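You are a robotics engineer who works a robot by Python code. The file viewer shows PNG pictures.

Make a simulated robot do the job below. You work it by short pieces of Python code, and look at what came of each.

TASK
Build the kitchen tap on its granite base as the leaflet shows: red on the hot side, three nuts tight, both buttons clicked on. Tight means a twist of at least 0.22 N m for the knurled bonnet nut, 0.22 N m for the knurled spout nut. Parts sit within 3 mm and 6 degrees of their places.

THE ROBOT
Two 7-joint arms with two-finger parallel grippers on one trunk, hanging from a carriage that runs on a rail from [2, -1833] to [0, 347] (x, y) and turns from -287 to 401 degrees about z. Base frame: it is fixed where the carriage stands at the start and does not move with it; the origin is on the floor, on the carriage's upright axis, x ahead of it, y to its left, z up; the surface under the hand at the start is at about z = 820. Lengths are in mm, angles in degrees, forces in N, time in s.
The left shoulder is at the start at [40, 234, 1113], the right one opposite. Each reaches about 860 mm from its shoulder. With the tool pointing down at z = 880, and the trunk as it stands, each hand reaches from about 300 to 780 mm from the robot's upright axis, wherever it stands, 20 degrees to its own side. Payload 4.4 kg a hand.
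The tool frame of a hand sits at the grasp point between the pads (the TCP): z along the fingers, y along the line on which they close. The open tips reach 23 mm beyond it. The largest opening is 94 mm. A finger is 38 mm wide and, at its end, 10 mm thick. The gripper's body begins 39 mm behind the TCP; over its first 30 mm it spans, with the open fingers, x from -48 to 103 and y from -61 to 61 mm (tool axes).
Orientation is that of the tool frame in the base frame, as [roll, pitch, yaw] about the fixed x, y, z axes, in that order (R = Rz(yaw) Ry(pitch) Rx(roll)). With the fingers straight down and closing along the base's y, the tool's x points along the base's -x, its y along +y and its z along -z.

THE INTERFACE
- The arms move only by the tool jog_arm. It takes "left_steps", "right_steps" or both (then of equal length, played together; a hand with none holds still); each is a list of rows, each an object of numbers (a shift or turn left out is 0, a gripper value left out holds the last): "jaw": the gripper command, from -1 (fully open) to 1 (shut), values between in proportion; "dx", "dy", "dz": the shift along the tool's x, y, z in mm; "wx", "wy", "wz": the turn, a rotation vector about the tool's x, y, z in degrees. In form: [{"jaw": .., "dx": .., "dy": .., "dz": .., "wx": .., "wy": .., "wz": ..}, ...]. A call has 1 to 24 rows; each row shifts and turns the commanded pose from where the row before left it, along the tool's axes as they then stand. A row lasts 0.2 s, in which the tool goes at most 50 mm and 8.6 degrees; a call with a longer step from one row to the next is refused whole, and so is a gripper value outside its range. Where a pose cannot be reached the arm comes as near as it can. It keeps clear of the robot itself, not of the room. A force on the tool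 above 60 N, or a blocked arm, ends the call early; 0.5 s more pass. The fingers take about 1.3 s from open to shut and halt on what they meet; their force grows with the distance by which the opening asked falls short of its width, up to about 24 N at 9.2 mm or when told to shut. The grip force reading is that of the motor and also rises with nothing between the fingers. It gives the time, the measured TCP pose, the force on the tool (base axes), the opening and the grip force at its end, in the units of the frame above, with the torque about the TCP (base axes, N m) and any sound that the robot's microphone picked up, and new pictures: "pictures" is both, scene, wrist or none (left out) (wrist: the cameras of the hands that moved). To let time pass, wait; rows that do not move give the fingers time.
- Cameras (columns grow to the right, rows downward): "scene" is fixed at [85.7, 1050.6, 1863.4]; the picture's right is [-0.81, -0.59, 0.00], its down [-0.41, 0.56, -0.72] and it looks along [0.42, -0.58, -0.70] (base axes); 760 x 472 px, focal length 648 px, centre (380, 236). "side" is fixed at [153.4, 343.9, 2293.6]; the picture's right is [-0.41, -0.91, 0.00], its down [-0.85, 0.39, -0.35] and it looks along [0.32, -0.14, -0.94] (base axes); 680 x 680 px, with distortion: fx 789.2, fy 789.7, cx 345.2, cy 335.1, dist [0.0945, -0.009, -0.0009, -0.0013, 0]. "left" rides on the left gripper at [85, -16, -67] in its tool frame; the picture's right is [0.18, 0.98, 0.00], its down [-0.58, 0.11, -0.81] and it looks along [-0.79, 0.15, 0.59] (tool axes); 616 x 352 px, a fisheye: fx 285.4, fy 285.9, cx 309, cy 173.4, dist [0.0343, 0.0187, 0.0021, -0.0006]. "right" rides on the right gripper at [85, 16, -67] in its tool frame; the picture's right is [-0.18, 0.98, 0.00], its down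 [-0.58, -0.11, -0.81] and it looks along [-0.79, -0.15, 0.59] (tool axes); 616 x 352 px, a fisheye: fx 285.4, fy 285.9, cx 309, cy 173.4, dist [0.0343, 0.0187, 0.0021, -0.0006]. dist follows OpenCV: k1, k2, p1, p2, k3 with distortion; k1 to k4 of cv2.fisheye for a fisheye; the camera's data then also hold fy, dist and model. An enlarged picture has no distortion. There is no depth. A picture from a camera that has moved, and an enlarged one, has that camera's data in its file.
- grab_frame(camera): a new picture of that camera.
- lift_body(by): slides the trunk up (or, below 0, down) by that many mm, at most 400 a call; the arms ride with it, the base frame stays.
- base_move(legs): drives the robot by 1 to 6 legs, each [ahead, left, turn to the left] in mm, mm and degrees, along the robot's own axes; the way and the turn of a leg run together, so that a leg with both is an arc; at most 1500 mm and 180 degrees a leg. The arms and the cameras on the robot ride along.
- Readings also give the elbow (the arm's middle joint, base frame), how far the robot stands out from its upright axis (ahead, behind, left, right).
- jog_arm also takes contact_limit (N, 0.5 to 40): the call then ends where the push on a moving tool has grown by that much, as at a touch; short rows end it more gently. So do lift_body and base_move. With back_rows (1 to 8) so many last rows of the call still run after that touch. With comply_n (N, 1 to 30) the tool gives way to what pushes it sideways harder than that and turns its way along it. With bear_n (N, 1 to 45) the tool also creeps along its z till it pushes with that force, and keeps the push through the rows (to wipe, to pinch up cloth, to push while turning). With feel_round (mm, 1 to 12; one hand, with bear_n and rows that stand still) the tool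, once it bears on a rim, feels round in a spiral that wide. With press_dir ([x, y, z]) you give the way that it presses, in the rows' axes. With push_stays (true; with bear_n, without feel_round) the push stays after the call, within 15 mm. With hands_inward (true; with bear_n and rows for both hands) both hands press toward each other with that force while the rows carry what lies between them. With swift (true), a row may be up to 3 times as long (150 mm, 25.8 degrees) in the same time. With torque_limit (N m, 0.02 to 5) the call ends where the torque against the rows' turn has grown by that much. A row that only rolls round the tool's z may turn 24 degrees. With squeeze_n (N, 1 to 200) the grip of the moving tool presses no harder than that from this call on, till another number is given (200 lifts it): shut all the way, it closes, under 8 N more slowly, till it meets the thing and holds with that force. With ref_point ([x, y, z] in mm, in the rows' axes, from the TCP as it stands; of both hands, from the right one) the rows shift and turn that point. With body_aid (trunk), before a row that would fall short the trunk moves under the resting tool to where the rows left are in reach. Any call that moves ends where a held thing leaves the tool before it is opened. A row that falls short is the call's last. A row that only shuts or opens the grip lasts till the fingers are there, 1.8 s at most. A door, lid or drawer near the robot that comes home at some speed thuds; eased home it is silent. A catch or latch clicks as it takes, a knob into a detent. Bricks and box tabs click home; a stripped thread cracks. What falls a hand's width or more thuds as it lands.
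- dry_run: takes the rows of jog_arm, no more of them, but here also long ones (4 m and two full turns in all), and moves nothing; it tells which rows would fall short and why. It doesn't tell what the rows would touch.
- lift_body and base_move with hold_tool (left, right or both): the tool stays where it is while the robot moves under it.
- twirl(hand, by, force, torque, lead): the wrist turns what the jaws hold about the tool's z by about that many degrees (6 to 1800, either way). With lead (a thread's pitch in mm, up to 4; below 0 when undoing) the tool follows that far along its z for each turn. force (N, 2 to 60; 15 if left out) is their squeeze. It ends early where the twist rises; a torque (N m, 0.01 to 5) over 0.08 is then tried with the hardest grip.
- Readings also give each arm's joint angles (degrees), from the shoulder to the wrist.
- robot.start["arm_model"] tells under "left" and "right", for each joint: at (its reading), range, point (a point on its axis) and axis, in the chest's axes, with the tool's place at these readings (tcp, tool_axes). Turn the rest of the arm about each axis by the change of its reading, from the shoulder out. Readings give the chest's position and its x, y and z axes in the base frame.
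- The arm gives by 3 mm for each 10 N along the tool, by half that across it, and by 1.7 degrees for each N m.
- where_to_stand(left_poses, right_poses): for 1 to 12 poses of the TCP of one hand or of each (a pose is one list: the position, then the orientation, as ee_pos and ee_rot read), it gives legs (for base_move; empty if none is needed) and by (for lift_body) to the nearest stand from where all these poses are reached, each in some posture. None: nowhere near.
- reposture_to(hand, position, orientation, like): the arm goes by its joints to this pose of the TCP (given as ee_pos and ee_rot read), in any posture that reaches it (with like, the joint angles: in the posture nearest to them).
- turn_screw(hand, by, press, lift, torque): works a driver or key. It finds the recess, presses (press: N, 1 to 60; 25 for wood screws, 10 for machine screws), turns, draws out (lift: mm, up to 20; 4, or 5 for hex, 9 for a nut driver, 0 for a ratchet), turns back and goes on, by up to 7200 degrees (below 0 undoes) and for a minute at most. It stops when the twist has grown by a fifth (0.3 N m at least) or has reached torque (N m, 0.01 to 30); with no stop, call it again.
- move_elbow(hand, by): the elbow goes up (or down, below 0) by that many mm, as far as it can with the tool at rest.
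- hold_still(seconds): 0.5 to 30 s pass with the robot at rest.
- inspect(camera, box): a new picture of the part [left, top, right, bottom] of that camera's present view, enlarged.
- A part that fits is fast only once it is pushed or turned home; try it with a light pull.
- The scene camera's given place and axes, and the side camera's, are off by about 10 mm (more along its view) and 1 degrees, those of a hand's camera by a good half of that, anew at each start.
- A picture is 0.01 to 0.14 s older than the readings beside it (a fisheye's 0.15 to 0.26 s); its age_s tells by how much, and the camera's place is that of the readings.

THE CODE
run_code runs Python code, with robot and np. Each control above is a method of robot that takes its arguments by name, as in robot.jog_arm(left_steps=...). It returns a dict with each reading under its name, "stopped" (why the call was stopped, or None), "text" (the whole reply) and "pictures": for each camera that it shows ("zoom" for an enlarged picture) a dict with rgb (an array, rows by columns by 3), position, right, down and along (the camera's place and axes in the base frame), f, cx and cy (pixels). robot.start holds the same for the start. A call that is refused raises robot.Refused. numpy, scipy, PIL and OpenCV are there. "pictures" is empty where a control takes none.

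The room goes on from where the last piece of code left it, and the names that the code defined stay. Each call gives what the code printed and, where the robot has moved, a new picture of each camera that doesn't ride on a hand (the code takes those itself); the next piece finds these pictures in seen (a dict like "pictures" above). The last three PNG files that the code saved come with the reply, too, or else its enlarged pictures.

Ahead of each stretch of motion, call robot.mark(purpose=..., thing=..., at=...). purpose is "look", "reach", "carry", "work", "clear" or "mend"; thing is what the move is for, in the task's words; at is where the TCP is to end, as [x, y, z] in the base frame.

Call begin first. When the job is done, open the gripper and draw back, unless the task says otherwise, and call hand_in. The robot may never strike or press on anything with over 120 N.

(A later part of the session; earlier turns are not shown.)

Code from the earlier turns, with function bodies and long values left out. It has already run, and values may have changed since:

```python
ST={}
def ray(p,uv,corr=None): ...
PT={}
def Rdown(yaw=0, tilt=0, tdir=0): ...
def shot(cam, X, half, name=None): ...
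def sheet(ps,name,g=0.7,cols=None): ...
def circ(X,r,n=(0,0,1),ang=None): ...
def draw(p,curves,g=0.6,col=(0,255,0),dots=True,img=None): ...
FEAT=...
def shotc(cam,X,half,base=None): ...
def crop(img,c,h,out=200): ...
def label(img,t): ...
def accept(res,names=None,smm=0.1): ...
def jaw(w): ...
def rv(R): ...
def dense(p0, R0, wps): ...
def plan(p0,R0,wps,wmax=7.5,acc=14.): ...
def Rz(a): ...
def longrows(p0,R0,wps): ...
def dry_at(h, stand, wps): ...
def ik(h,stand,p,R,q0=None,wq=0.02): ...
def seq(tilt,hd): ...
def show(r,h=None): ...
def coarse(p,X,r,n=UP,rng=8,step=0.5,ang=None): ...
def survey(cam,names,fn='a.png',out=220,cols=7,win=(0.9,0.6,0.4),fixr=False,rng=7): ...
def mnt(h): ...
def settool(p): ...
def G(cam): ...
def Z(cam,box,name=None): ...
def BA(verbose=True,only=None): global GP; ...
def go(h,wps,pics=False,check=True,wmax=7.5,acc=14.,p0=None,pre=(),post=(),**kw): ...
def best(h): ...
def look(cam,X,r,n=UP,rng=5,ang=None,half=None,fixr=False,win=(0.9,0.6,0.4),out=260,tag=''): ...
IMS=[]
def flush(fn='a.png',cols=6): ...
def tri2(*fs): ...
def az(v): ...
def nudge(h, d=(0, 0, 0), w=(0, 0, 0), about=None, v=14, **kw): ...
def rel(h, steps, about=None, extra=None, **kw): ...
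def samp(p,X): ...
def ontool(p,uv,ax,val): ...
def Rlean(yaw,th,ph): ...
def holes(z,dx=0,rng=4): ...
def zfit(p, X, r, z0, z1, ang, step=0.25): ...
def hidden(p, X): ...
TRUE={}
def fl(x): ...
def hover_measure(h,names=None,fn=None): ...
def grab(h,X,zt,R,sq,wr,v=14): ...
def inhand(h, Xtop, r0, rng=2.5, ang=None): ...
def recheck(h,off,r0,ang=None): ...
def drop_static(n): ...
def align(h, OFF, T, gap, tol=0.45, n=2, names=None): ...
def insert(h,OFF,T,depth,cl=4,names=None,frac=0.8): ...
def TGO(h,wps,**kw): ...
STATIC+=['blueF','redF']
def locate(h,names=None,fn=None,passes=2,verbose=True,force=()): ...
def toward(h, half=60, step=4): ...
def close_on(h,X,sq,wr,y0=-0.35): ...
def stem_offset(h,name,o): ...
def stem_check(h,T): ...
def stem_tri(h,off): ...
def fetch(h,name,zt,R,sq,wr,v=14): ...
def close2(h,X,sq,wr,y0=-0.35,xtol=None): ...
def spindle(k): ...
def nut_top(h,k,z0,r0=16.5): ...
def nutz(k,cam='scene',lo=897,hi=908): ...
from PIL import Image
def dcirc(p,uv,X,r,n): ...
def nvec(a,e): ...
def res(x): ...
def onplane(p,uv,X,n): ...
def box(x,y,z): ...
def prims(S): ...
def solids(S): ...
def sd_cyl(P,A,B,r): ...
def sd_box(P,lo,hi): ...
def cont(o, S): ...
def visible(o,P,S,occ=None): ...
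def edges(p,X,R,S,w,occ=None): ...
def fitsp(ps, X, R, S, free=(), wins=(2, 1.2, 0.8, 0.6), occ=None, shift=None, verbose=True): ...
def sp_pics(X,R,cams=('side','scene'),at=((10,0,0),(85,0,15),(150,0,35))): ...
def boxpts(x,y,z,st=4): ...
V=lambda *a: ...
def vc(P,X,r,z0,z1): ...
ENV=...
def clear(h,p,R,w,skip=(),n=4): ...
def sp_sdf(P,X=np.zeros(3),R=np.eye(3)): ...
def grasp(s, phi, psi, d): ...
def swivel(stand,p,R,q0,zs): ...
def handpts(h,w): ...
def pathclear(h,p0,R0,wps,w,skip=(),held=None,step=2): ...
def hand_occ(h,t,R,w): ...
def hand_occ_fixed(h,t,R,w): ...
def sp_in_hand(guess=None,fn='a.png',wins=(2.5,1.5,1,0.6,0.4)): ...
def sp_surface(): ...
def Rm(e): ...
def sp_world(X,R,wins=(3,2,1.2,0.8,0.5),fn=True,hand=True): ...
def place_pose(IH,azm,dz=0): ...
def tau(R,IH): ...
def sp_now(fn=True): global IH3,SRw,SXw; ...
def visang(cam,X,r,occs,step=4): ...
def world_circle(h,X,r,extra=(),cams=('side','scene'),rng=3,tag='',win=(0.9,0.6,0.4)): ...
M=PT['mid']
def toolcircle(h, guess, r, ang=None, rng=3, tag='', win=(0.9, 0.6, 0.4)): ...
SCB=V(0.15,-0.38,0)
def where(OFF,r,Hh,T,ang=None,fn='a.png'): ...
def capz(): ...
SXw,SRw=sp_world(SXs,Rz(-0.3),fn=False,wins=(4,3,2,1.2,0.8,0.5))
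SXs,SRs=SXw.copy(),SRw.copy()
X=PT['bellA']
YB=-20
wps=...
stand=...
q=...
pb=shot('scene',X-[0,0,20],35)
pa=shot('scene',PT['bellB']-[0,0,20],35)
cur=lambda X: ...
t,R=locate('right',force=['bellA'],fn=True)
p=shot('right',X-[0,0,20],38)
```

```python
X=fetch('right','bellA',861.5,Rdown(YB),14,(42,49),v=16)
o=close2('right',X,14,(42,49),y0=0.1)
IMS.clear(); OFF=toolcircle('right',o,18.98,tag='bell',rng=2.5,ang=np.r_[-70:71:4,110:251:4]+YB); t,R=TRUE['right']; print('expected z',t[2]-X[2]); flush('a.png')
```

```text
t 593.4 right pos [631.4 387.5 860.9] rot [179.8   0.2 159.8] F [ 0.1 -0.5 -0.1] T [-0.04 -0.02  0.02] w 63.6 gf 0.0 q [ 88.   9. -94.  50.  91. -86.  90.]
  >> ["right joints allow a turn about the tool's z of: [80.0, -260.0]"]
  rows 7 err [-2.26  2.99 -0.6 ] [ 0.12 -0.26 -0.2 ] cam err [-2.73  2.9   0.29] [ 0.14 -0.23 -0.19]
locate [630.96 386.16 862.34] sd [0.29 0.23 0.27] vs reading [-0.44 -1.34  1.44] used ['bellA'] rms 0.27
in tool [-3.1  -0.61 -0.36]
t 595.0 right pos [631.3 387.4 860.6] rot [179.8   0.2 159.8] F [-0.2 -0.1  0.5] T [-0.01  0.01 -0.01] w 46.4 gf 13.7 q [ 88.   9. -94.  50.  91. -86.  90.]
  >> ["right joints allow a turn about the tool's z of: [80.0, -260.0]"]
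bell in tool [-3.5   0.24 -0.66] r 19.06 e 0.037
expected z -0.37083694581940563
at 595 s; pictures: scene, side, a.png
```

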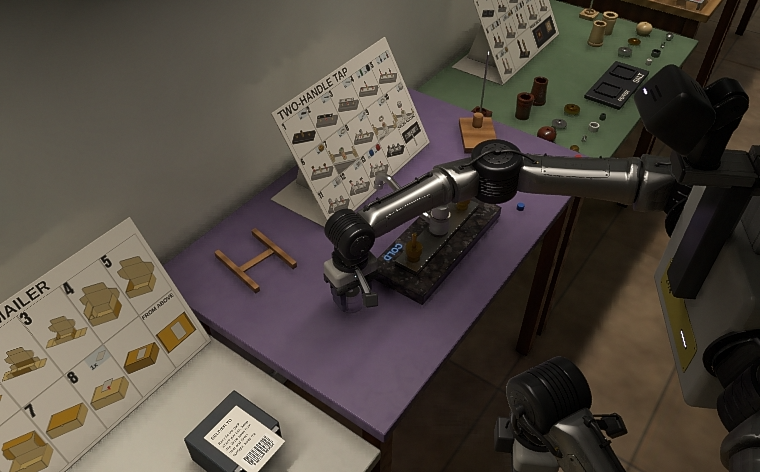

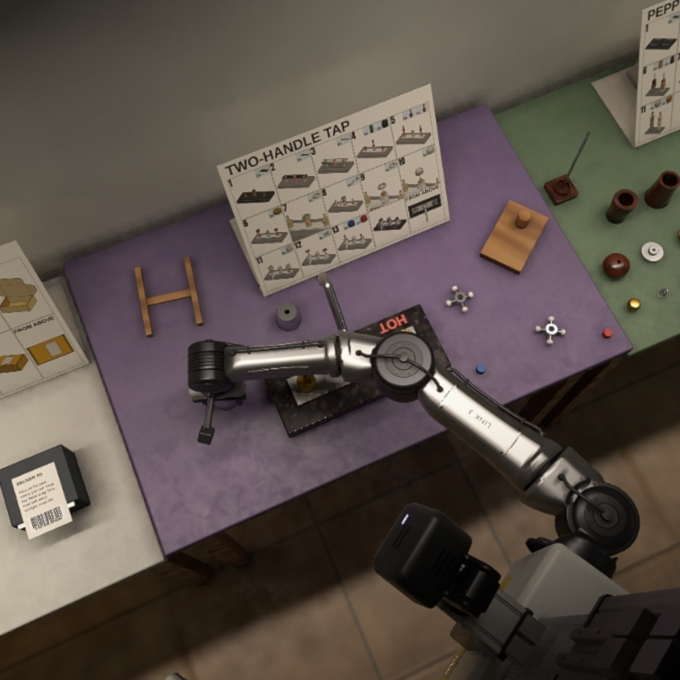

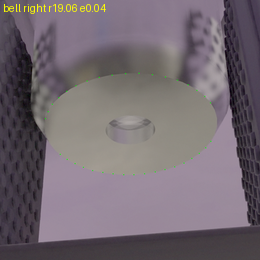

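```python
drop_static('bellA'); ENV.pop('bellA',None); PT['cap']=V(579.83,135.25,943.35); STATIC.append('cap')
SP={'hot':V(580.4,33.8,936.6),'cold':V(579.6,237.7,936.6)}
OFF=V(-3.35,0.24,-0.5); BH=40.7
def bell_carry(OFF,T,yaw,via=()):
    t,R=TRUE['right']; Rr=Rdown(yaw); Pt=V(T[0],T[1],948)-Rr@OFF
    wps=[dict(p=[t[0],t[1],975],R=Rr,v=36,r=60)]+list(via)+[dict(p=[Pt[0],Pt[1],1008],R=Rr,v=38,r=22),dict(p=Pt,R=Rr,v=18)]
    rows,poses=plan(t,R,wps); Hd=np.r_[circ(OFF+[0,0,BH],26),circ(OFF+[0,0,BH],21),circ(OFF+[0,0,10],23)]
    print([(i,min((round(float(f(p+Hd@Rq_.T).min()),1),k) for k,f in ENV.items()),clear('right',p,Rq_,46,n=1)[0]) for i,(p,Rq_,_) in enumerate(poses) if i>1])
    return wps,Pt
wps,Pt=bell_carry(OFF,SP['cold'],-25)
robot.mark(purpose='carry',thing='bell cover',at=fl(Pt-[0,0,39]))
r=TGO('right',wps); IMS.clear(); o2=toolcircle('right',OFF,18.98,tag='bell',rng=1.5,ang=np.r_[-70:71:4,110:251:4]-25)
e=where(OFF,18.98,0,SP['cold'])
sheet([shot('scene',SP['cold']-[0,0,15],45),shot('right',SP['cold']-[0,0,10],45)],'b.png',0.55)
```

```text
[(2, (24.2, 'table'), (41.4, 'finger', 'table')), (3, (54.2, 'table'), (61.1, 'finger', 'granite')), (4, (76.2, 'granite'), (84.4, 'finger', 'granite')), (5, (88.5, 'granite'), (93.4, 'finger', 'cold')), (6, (67.6, 'cold'), (65.4, 'finger', 'cold')), (7, (36.6, 'cold'), (42.8, 'finger', 'cold')), (8, (24.9, 'cold'), (42.1, 'finger', 'cold')), (9, (26.4, 'cold'), (43.4, 'finger', 'cold')), (10, (18.1, 'cold'), (31.9, 'finger', 'cold')), (11, (15.6, 'cold'), (20.3, 'finger', 'cold')), (12, (11.7, 'cold'), (17.9, 'finger', 'cold')), (13, (5.9, 'cold'), (17.9, 'finger', 'cold'))]
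t 598.3 right pos [577.6 240.7 945.9] rot [-179.6   -0.2  155.2] F [-0.4 -0.1 -2.1] T [-0.02 -0.03 -0.02] w 46.4 gf 14.1 q [ 96.  36. -92.  93.  95. -92. 110.]
  >> ["right joints allow a turn about the tool's z of: [60.0, -280.0]"]
  rows 16 err [ 1.14  1.8  -1.6 ] [-0.28  0.35  0.2 ] cam err [ 0.77  0.81 -1.67] [-0.18  0.19  0.2 ]
bell in tool [-3.08  0.42 -1.11] r 19.14 e 0.049
locate [577.5  239.38 946.79] sd [0.32 0.51 0.34] vs reading [-0.1  -1.32  0.89] used ['bbtn', 'cap'] rms 0.24
   scene 39 [-0.06 -0.55  0.  ] 0.08
hand cam [ 1.04  0.5  10.68] scene [ 0.83  0.33 10.68]
at 598 s; pictures: scene, side, a.png, b.png
```

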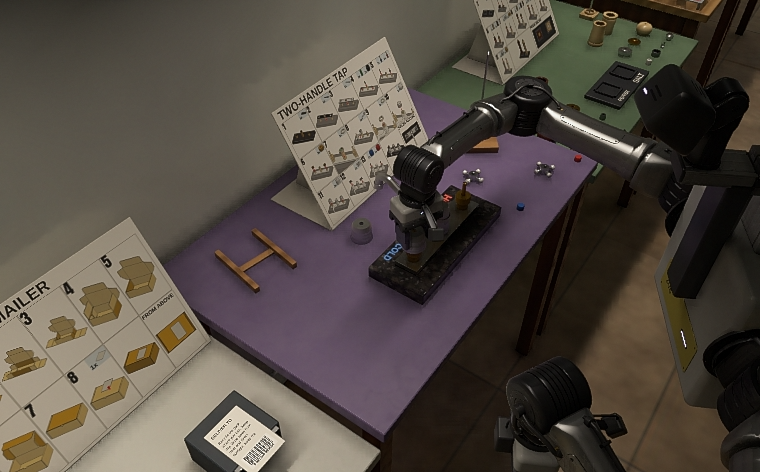

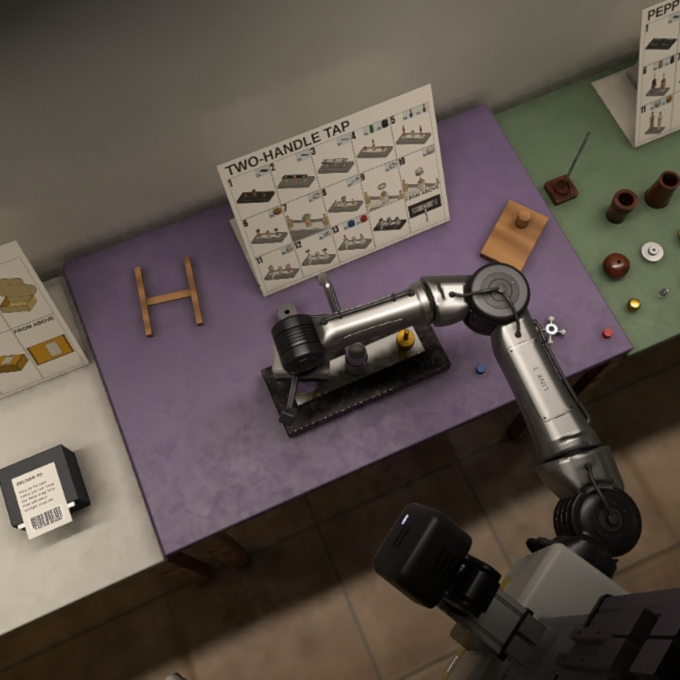

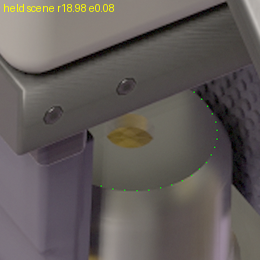

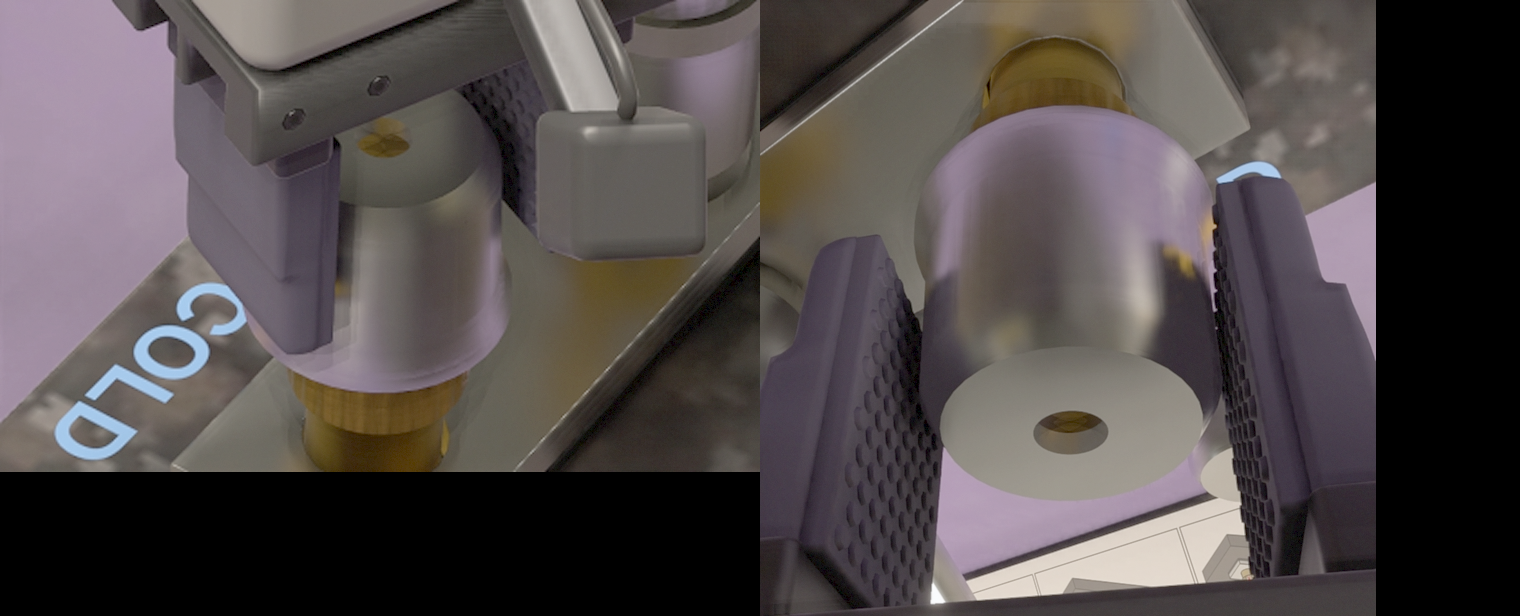

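```python
r=rel('right',[(-0.9,-0.7,-3),(0,0,-4),(0,0,-5),(0,0,-5),(0,0,-5),(0,0,-5),(0,0,-5),(0,0,-4),(0,0,-2.5),(0,0,-1.5),{},{}],contact_limit=4)
e=where(OFF,18.98,0,V(579.5,237.3,908.7))
sheet([shot('scene',SP['cold']-[0,0,35],45),shot('right',SP['cold']-[0,0,35],45)],'b.png',0.55)
```

```text
t 600.9 right pos [576.7 240.3 907.5] rot [-179.7   -0.2  155.2] F [-1.1 -0.2  1.3] T [ 0.03 -0.02 -0.03] w 46.4 gf 14.3 q [ 94.  36. -94.  94.  93. -88. 111.]
  >> ["right joints allow a turn about the tool's z of: [60.0, -280.0]"]
  err [0.4  0.29 1.92] [ 0.07 -0.01  0.02]
locate [576.63 239.68 908.03] sd [0.43 0.67 0.47] vs reading [-0.07 -0.62  0.53] used ['bbtn'] rms 0.21
   scene 38 [-0.03 -1.21  0.  ] 0.142
hand cam [ 0.27  1.2  -0.18] scene [ 0.1   0.36 -0.18]
at 601 s; pictures: scene, side, a.png, b.png
```

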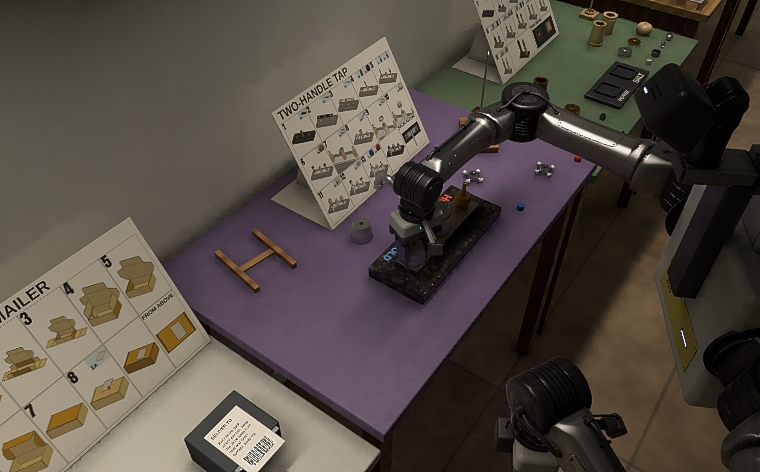

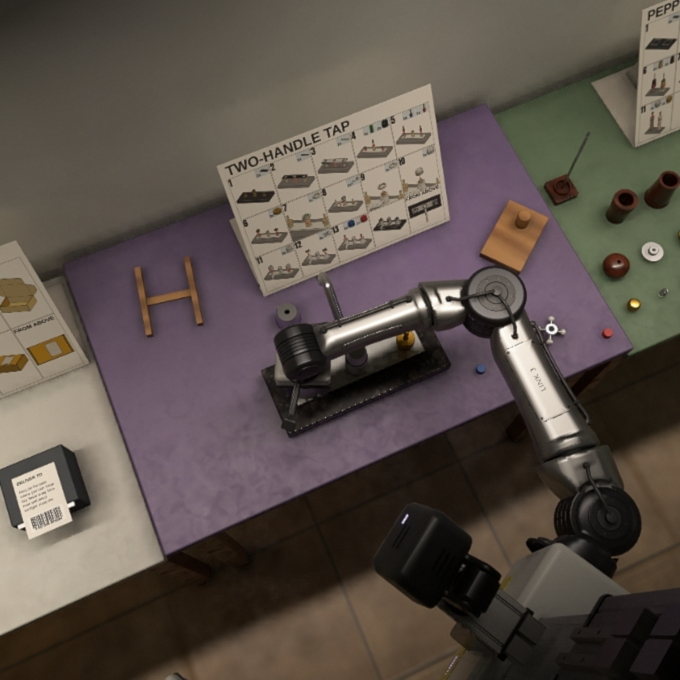

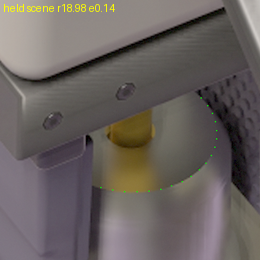

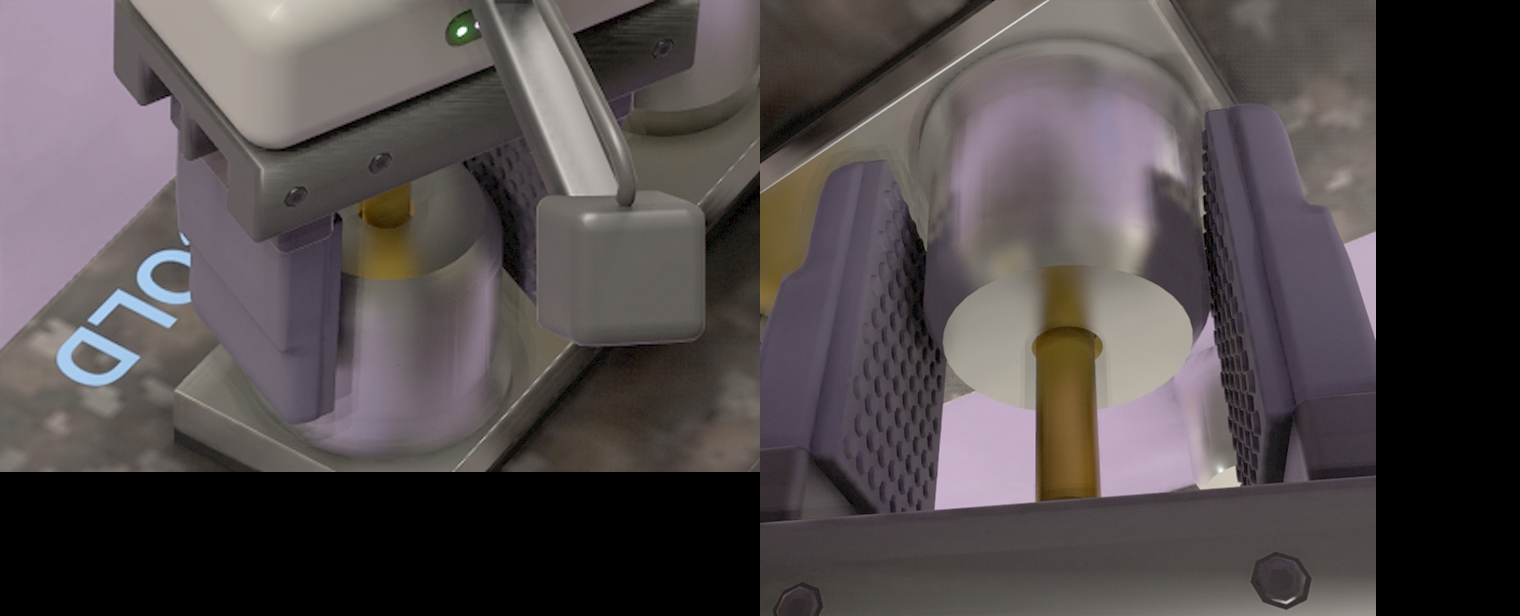

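```python
t,R=TRUE['right']; robot.mark(purpose='clear',thing='bell cover',at=fl([t[0],t[1],980]))
r=show(robot.jog_arm(right_steps=[{'jaw':jaw(62)}]),'right')
ENV['cold']=lambda P:np.minimum(vc(P,PT['cold'],24,860,909),vc(P,PT['cold'],4.5,860,937))
X=PT['bellB']; YB=-20
wps=[dict(p=[t[0],t[1],990],R=R,v=32,r=25),dict(p=[X[0]-10,X[1]+8,985],R=Rdown(YB),v=40,r=45),dict(p=[X[0],X[1],897],R=Rdown(YB),v=24)]
print(pathclear('right',t,R,wps,62,step=1),clear('right',V(X[0],X[1],861),Rdown(YB),62))
robot.mark(purpose='reach',thing='bell cover',at=fl([X[0],X[1],862]))
r=TGO('right',wps); print(ST['right_elbow'])
IMS.clear(); t,R=locate('right',force=['bellB'],fn=True); print('bell in tool',R.T@(X-t))
fs=[look(c,V(579.5,237.3,908.7),18.98,rng=2,ang=a_,tag='coldbell') for c,a_ in(('side',np.arange(40,320,4)),('scene',np.r_[-20:260:4]))]; print(tri2(*fs),[f['r'] for f in fs]); flush('a.png')
```

```text
t 601.7 right pos [575.4 239.8 906.8] rot [-179.7   -0.2  155.2] F [ 0.   0.  -0.3] T [ 0.03  0.   -0.03] w 62.6 gf 0.0 q [ 93.  36. -94.  94.  93. -88. 111.]
  >> ["right joints allow a turn about the tool's z of: [60.0, -280.0]"]
(12, [((5.6, 0), ('finger', 'cold')), ((10.0, 0), ('housing', 'cold')), ((13.0, 12), ('finger', 'bellB')), ((16.8, 0), ('finger', 'plate')), ((19.7, 12), ('housing', 'spout')), ((23.7, 12), ('finger', 'spout'))]) [(7.0, 'finger', 'bellB'), (16.0, 'finger', 'table'), (18.1, 'housing', 'spout'), (23.8, 'finger', 'spout')]
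t 604.8 right pos [733.9 215.  896. ] rot [179.9   0.  159.8] F [-0.5  0.5  0.4] T [-0.01  0.    0.01] w 62.6 gf 0.1 q [ 92.  29. -95.  56.  94. -88.  75.]
  >> ["right joints allow a turn about the tool's z of: [90.0, -240.0]"]
  rows 15 err [-1.21  1.36 -1.  ] [ 0.09 -0.03 -0.2 ] cam err [-1.6  -0.93 -2.3 ] [ 0.08 -0.05 -0.06]
[523.9, -34.4, 1067.5]
locate [734.05 213.79 895.51] sd [0.23 0.2  0.25] vs reading [ 0.15 -1.21 -0.49] used ['bellB', 'hA'] rms 0.61
bell in tool [-1.05  0.16 32.8 ]
(array([579.36, 237.75, 908.92]), array([0., 0.])) [np.float64(19.000258516528078), np.float64(18.94083035511148)]
at 605 s; pictures: scene, side, a.png
```

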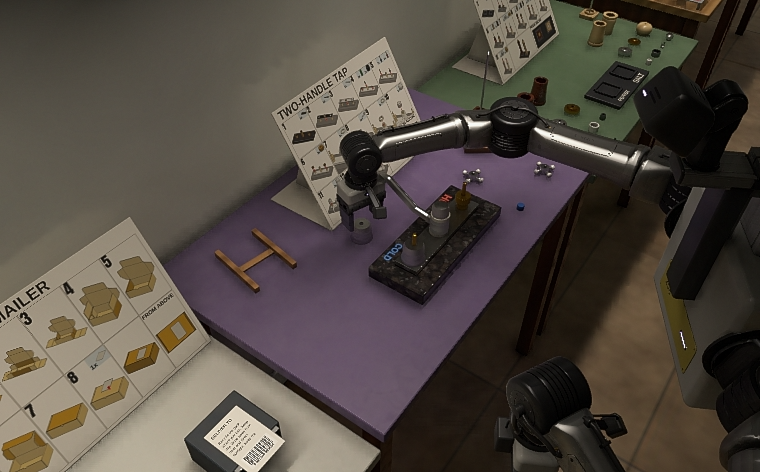

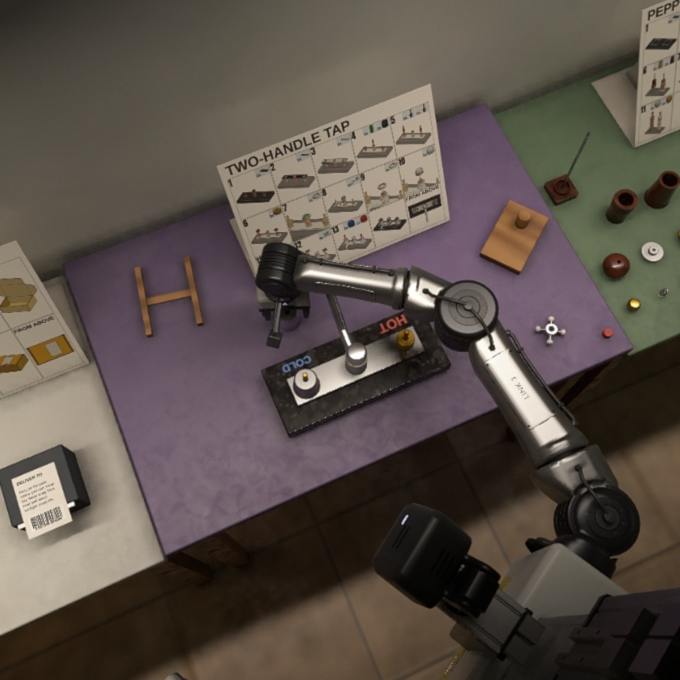

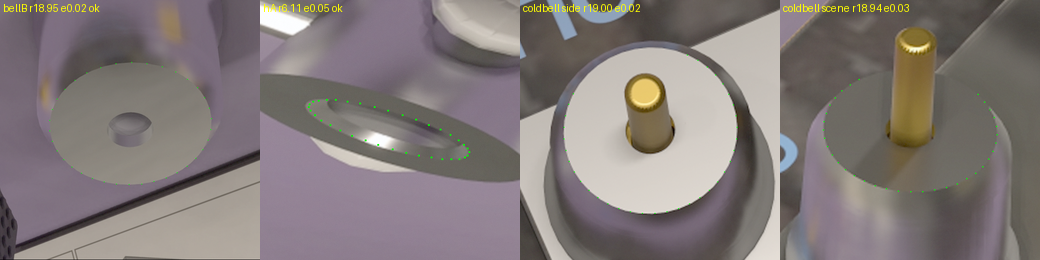

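```python
PT['coldbell']=tri2(*fs)[0]; FEAT['coldbell']=(18.98,(0,0,1)); STATIC.append('coldbell')
r=rel('right',[(0.5,0,-6),(0,0,-11),(0,0,-11),(0,0,-5.5),{},{},{}])
t,R=locate('right',force=['bellB']); o=close2('right',X,14,(42,49),y0=0.1); print(o)
IMS.clear(); OFF=toolcircle('right',o,18.98,tag='bell',rng=2.5,ang=np.r_[-70:71:4,110:251:4]+YB); print('expected z',t[2]-X[2])
OFF=(OFF+V(o[0],OFF[1],o[2]))/2
drop_static('bellB'); ENV.pop('bellB',None)
wps,Pt=bell_carry(OFF,SP['hot'],-25,via=[dict(p=[680,150,1018],R=Rdown(-25),v=38,r=40)])
```

```text
t 606.3 right pos [735.6 214.1 862.5] rot [179.9   0.  159.8] F [-0.1 -0.4  0. ] T [ 0.04 -0.03  0.  ] w 62.6 gf 0.0 q [ 89.  29. -95.  55.  92. -85.  75.]
  >> ["right joints allow a turn about the tool's z of: [90.0, -240.0]"]
  err [0.97 0.96 0.48] [0.04 0.03 0.01]
locate [735.02 213.15 862.62] sd [0.24 0.2  0.23] vs reading [-0.58 -0.95  0.12] used ['bellB'] rms 0.2
t 607.9 right pos [735.7 214.1 862.5] rot [179.9   0.  159.8] F [ 0.8 -0.3 -0.3] T [-0.01  0.    0.  ] w 46.5 gf 12.8 q [ 89.  29. -95.  55.  92. -85.  75.]
  >> ["right joints allow a turn about the tool's z of: [90.0, -240.0]"]
[ 0.08  0.5  -0.09]
bell in tool [-0.07  0.19  0.02] r 18.95 e 0.025
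expected z -0.09041184463319496
[(2, (26.3, 'table'), (18.6, 'housing', 'spout')), (3, (48.7, 'spout'), (23.5, 'housing', 'spout')), (4, (42.1, 'spout'), (28.1, 'finger', 'spout')), (5, (26.5, 'spout'), (20.8, 'finger', 'spout')), (6, (16.8, 'spout'), (31.5, 'finger', 'spout')), (7, (26.4, 'spout'), (46.4, 'finger', 'spout')), (8, (39.8, 'mid'), (51.6, 'finger', 'spout')), (9, (34.3, 'mid'), (50.8, 'finger', 'mid')), (10, (32.6, 'hot'), (48.6, 'finger', 'mid')), (11, (28.4, 'hot'), (46.1, 'finger', 'hot')), (12, (19.7, 'hot'), (34.4, 'finger', 'hot')), (13, (16.1, 'hot'), (21.7, 'finger', 'hot')), (14, (12.4, 'hot'), (18.4, 'finger', 'hot')), (15, (6.1, 'hot'), (18.4, 'finger', 'hot'))]
at 608 s; pictures: scene, side, 1597_zoom.png, 1601_zoom.png
```

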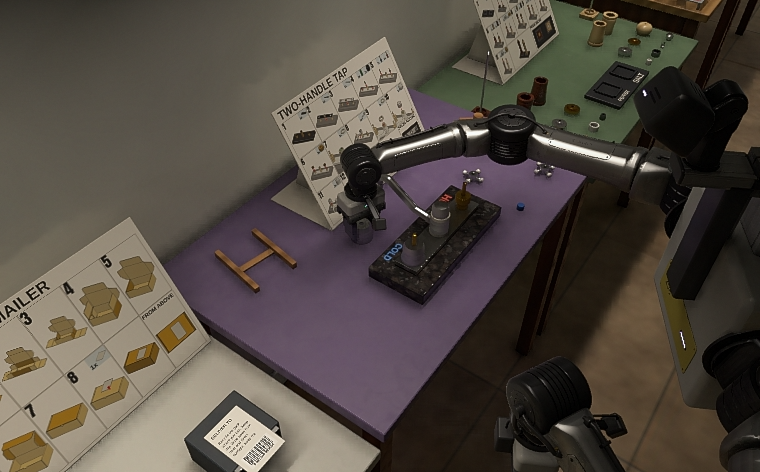

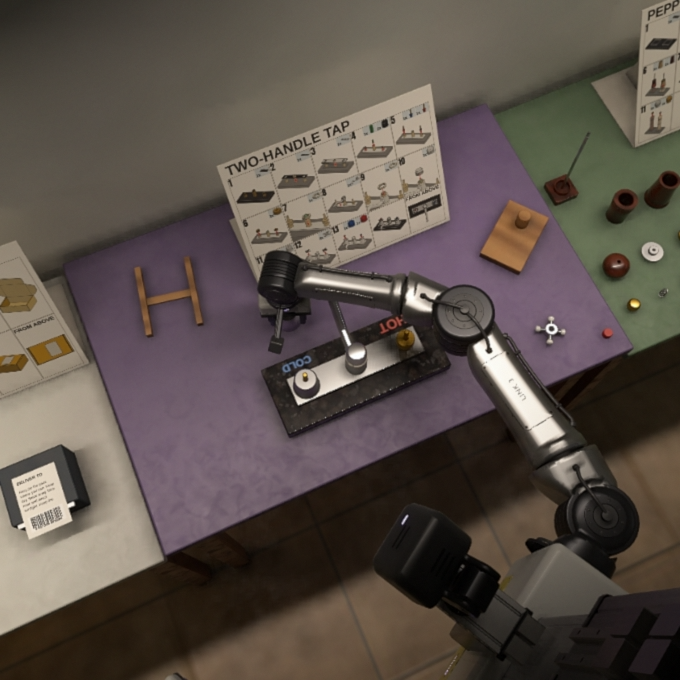

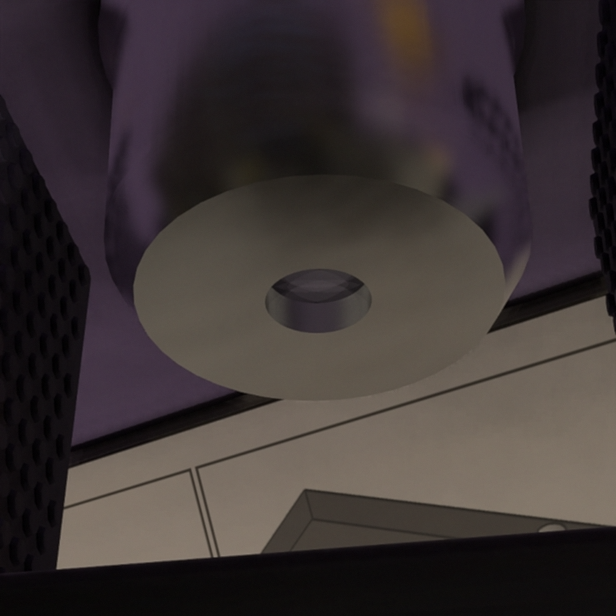

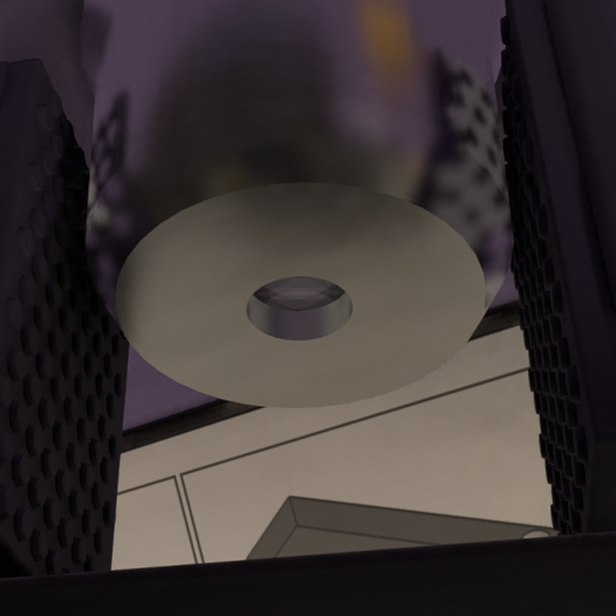

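```python
wps[0]['p']=[t[0]-5,t[1]+3,1005]; wps[0]['r']=45; wps[1]['p']=[675,150,1026]; wps[2]['p'][2]=1012
robot.mark(purpose='carry',thing='bell cover',at=fl(Pt-[0,0,39]))
r=TGO('right',wps); IMS.clear(); o2=toolcircle('right',OFF,18.98,tag='bell',rng=1.5,ang=np.r_[-70:71:4,110:251:4]-25)
TH=V(580.25,33.75,936.6); e=where(OFF,18.98,0,TH); print(ST['right_elbow'])
sheet([shot('scene',SP['hot']-[0,0,15],45),shot('right',SP['hot']-[0,0,10],45)],'b.png',0.55)
```

```text
t 611.8 right pos [582.4  34.9 945.7] rot [179.9   0.1 155.2] F [ 0.  -0.7 -1.2] T [ 0.01  0.01 -0.01] w 46.5 gf 12.9 q [ 98.  67. -92. 112.  95. -94.  99.]
  >> ["right joints allow a turn about the tool's z of: [70.0, -270.0]"]
  rows 19 err [ 2.07  1.27 -2.27] [ 0.05 -0.13  0.2 ] cam err [ 0.93  0.56 -1.79] [ 0.05 -0.18  0.2 ]
bell in tool [ 0.08  0.22 -0.12] r 19.0 e 0.027
locate [581.18  33.8  946.32] sd [0.21 0.21 0.21] vs reading [-1.22 -1.1   0.62] used ['hB', 'rbtn', 'bbtn', 'cap'] rms 0.58
   scene 46 [ 0.16 -0.37  0.  ] 0.046
hand cam [1.   0.22 9.75] scene [1.01 0.23 9.75]
[463.6, -266.2, 1084.4]
at 612 s; pictures: scene, side, a.png, b.png
```

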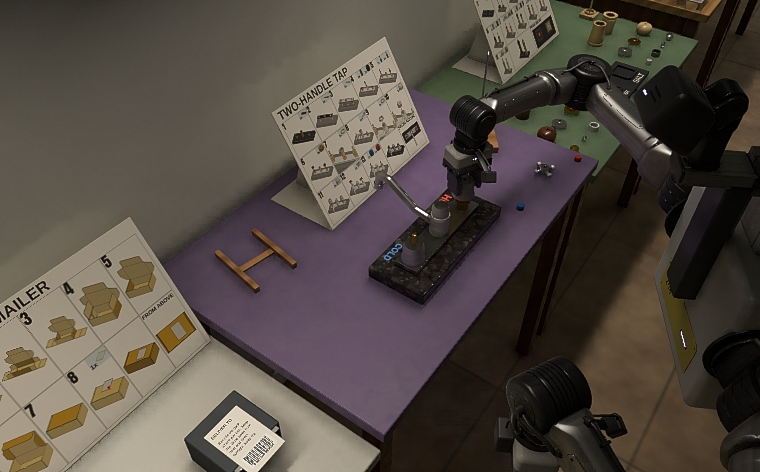

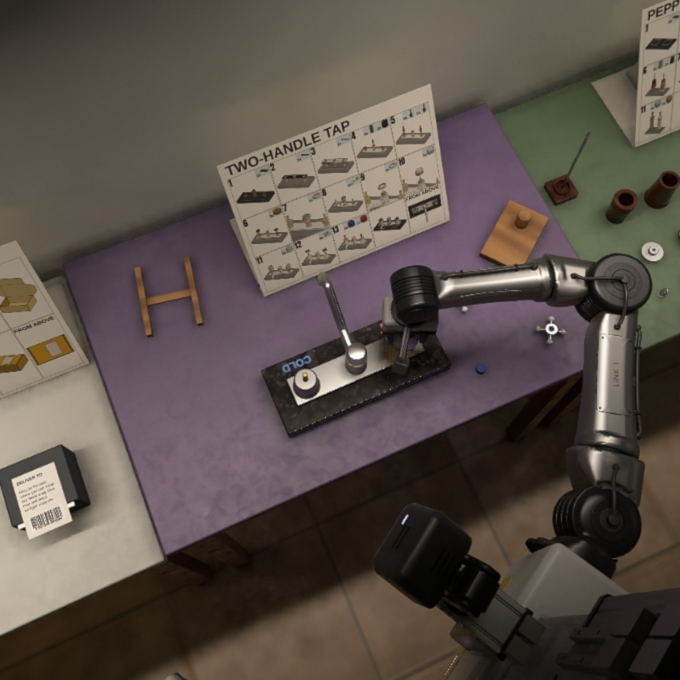

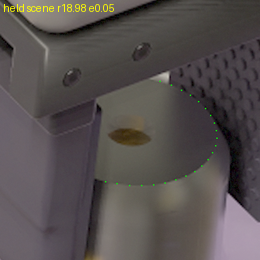

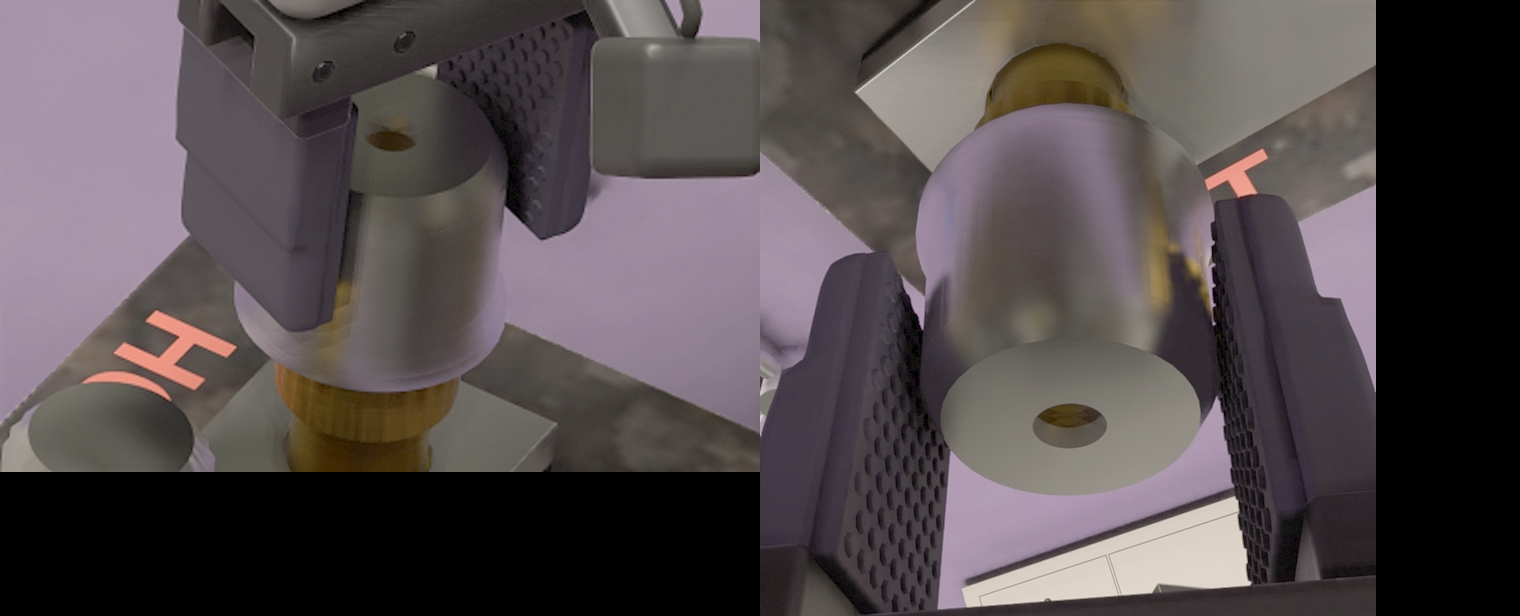

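```python
r=rel('right',[(-0.9,-0.2,-3),(0,0,-4),(0,0,-5),(0,0,-5),(0,0,-5),(0,0,-5),(0,0,-5),(0,0,-3.5),(0,0,-2),(0,0,-1.5),{},{}],contact_limit=4)
e=where(OFF,18.98,0,V(TH[0],TH[1],908.9),fn=None)
sheet([shot('scene',SP['hot']-[0,0,35],45),shot('right',SP['hot']-[0,0,35],45)],'b.png',0.55)
l1=Z('side',[405,190,450,230]); l2=Z('side',[300,235,345,275]); sheet([l1,l2],'a.png',0.7)
l3=Z('side',[335,222,375,258]); l4=Z('side',[370,205,410,241]); sheet([l3,l4],'d.png',0.7)
```

```text
t 614.4 right pos [580.6  34.6 907.9] rot [179.9   0.1 155.2] F [-0.1 -0.2  1.4] T [-0.02  0.01  0.01] w 46.5 gf 12.4 q [ 94.  67. -94. 112.  91. -89.  99.]
  >> ["right joints allow a turn about the tool's z of: [70.0, -270.0]"]
  err [-0.63  0.12  1.62] [0.   0.06 0.05]
locate [580.78  33.8  908.63] sd [0.26 0.48 0.42] vs reading [ 0.18 -0.8   0.73] used ['hB', 'rbtn', 'bbtn'] rms 0.46
   scene 43 [ 0.17 -0.43  0.  ] 0.045
hand cam [ 0.6   0.22 -0.23] scene [ 0.63  0.17 -0.23]
at 614 s; pictures: scene, side, b.png, a.png, d.png
```

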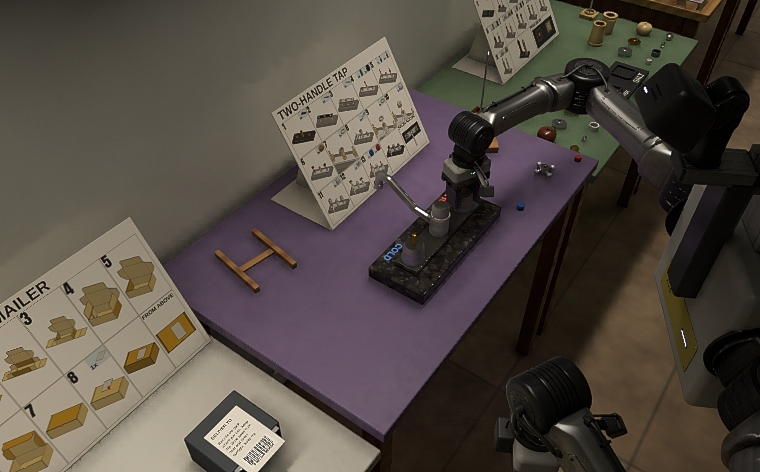

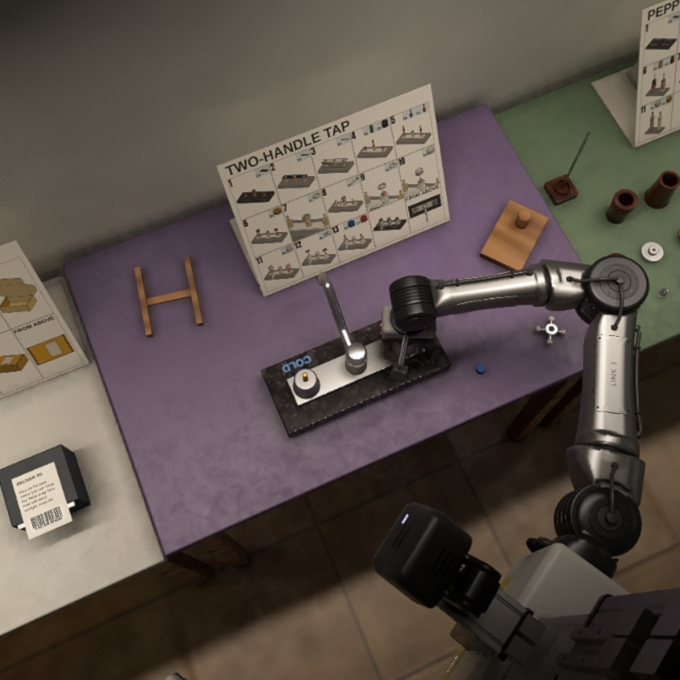

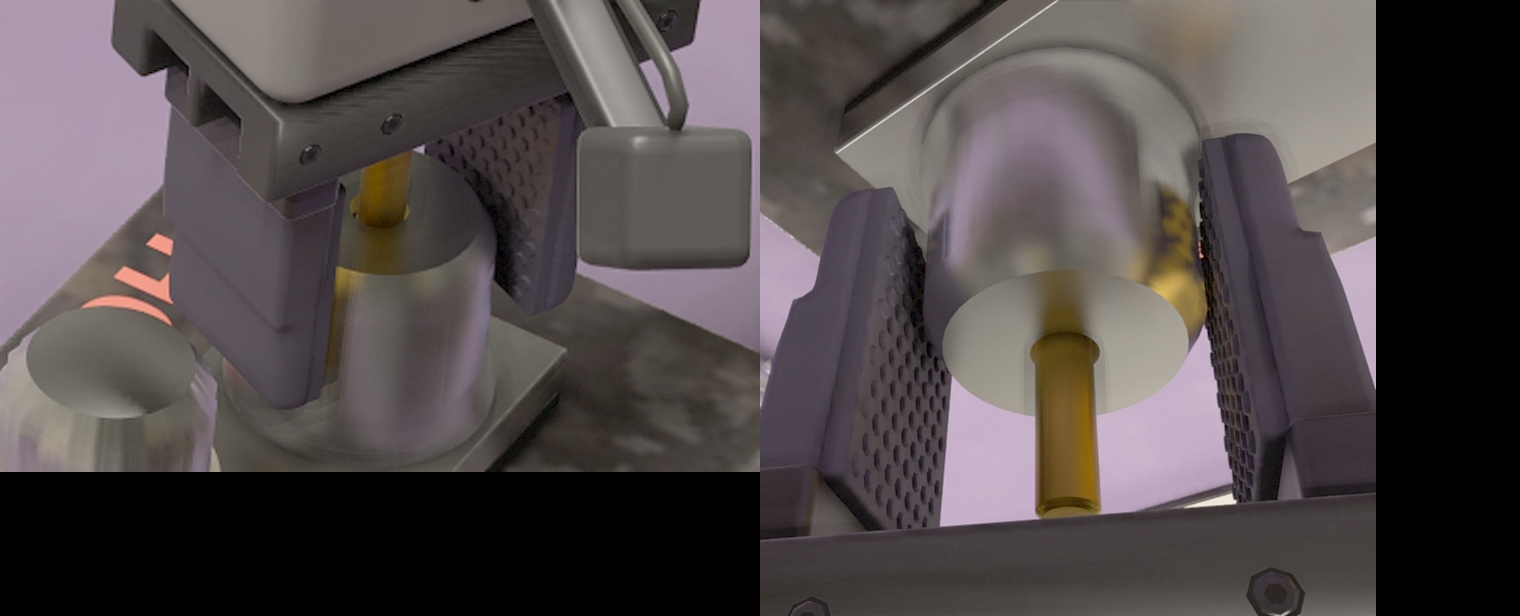

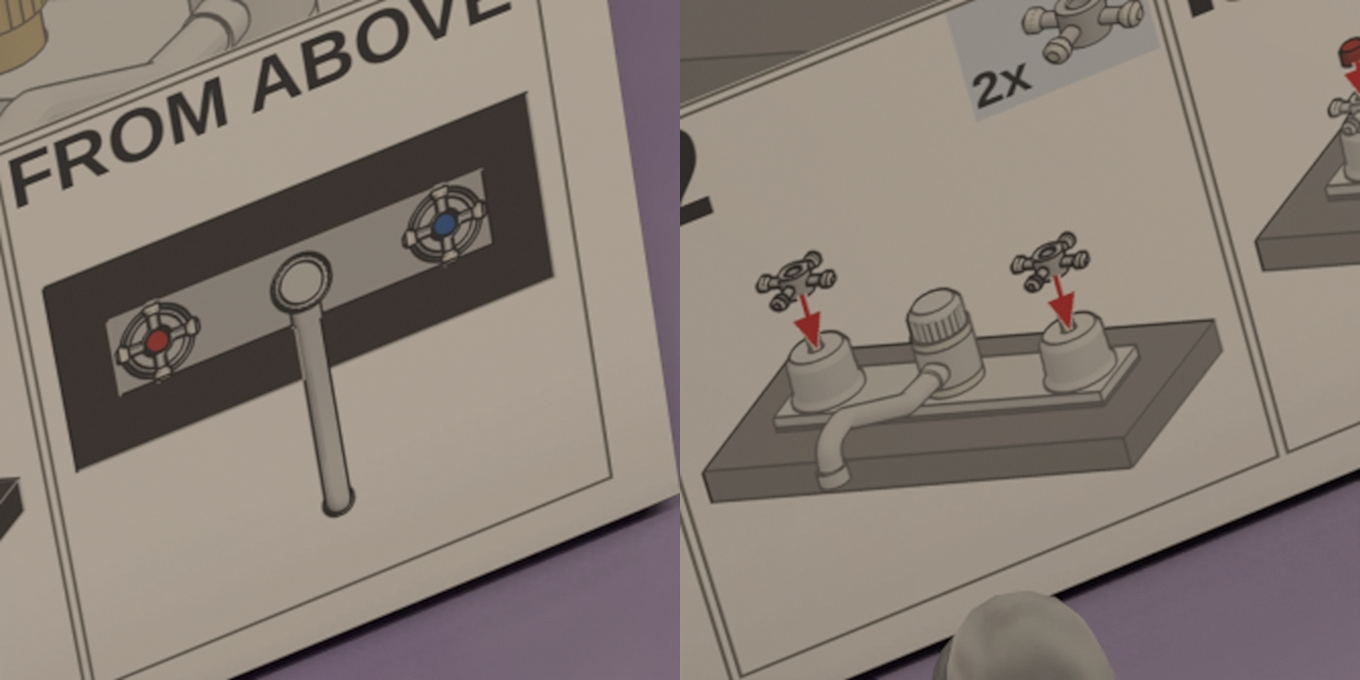

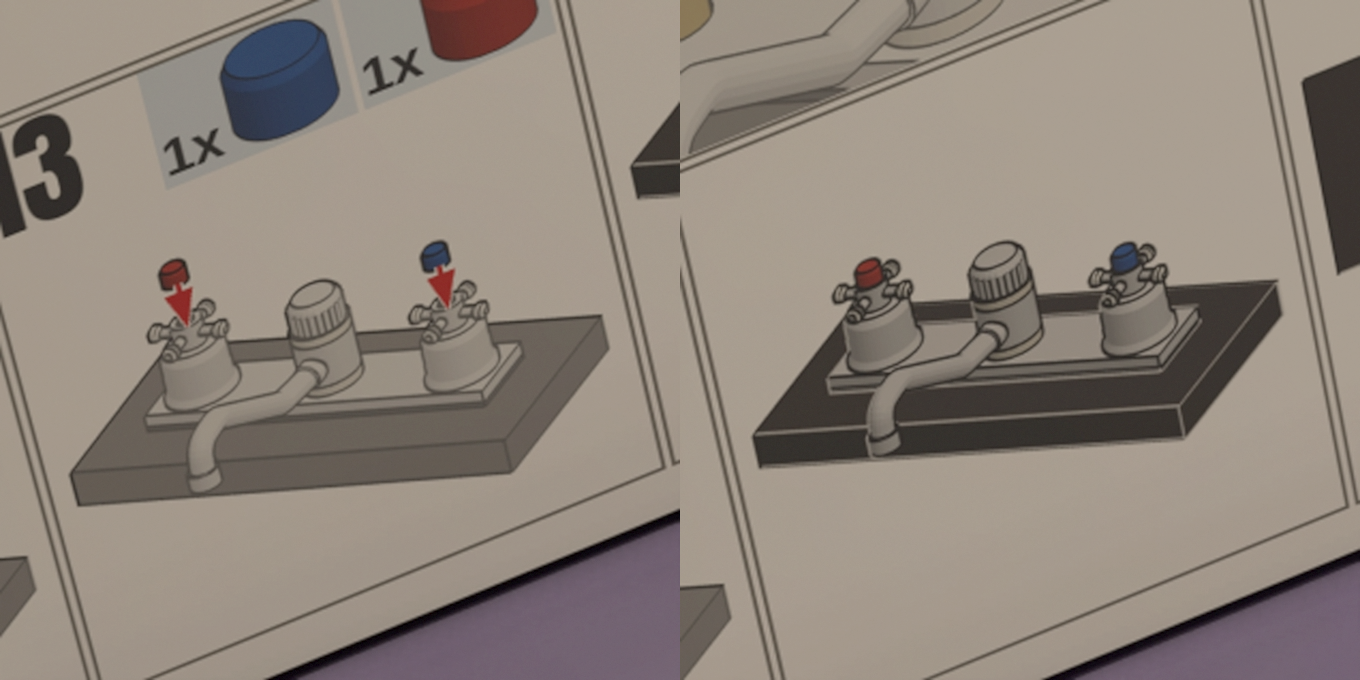

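```python
hp=[shot('side',PT['hB']-[0,0,8],38),shot('scene',PT['hB']-[0,0,8],30)]; sheet(hp,'a.png',0.55)
l1=Z('side',[316,230,334,246]); hq=shot('right',PT['hA']-[0,0,8],38); sheet([l1,hq],'b.png',0.6)
sheet([shot('side',PT['hA']-[0,0,8],38),shot('scene',PT['hA']-[0,0,8],30)],'d.png',0.55)
```

```text
at 614 s; pictures: a.png, b.png, d.png
```

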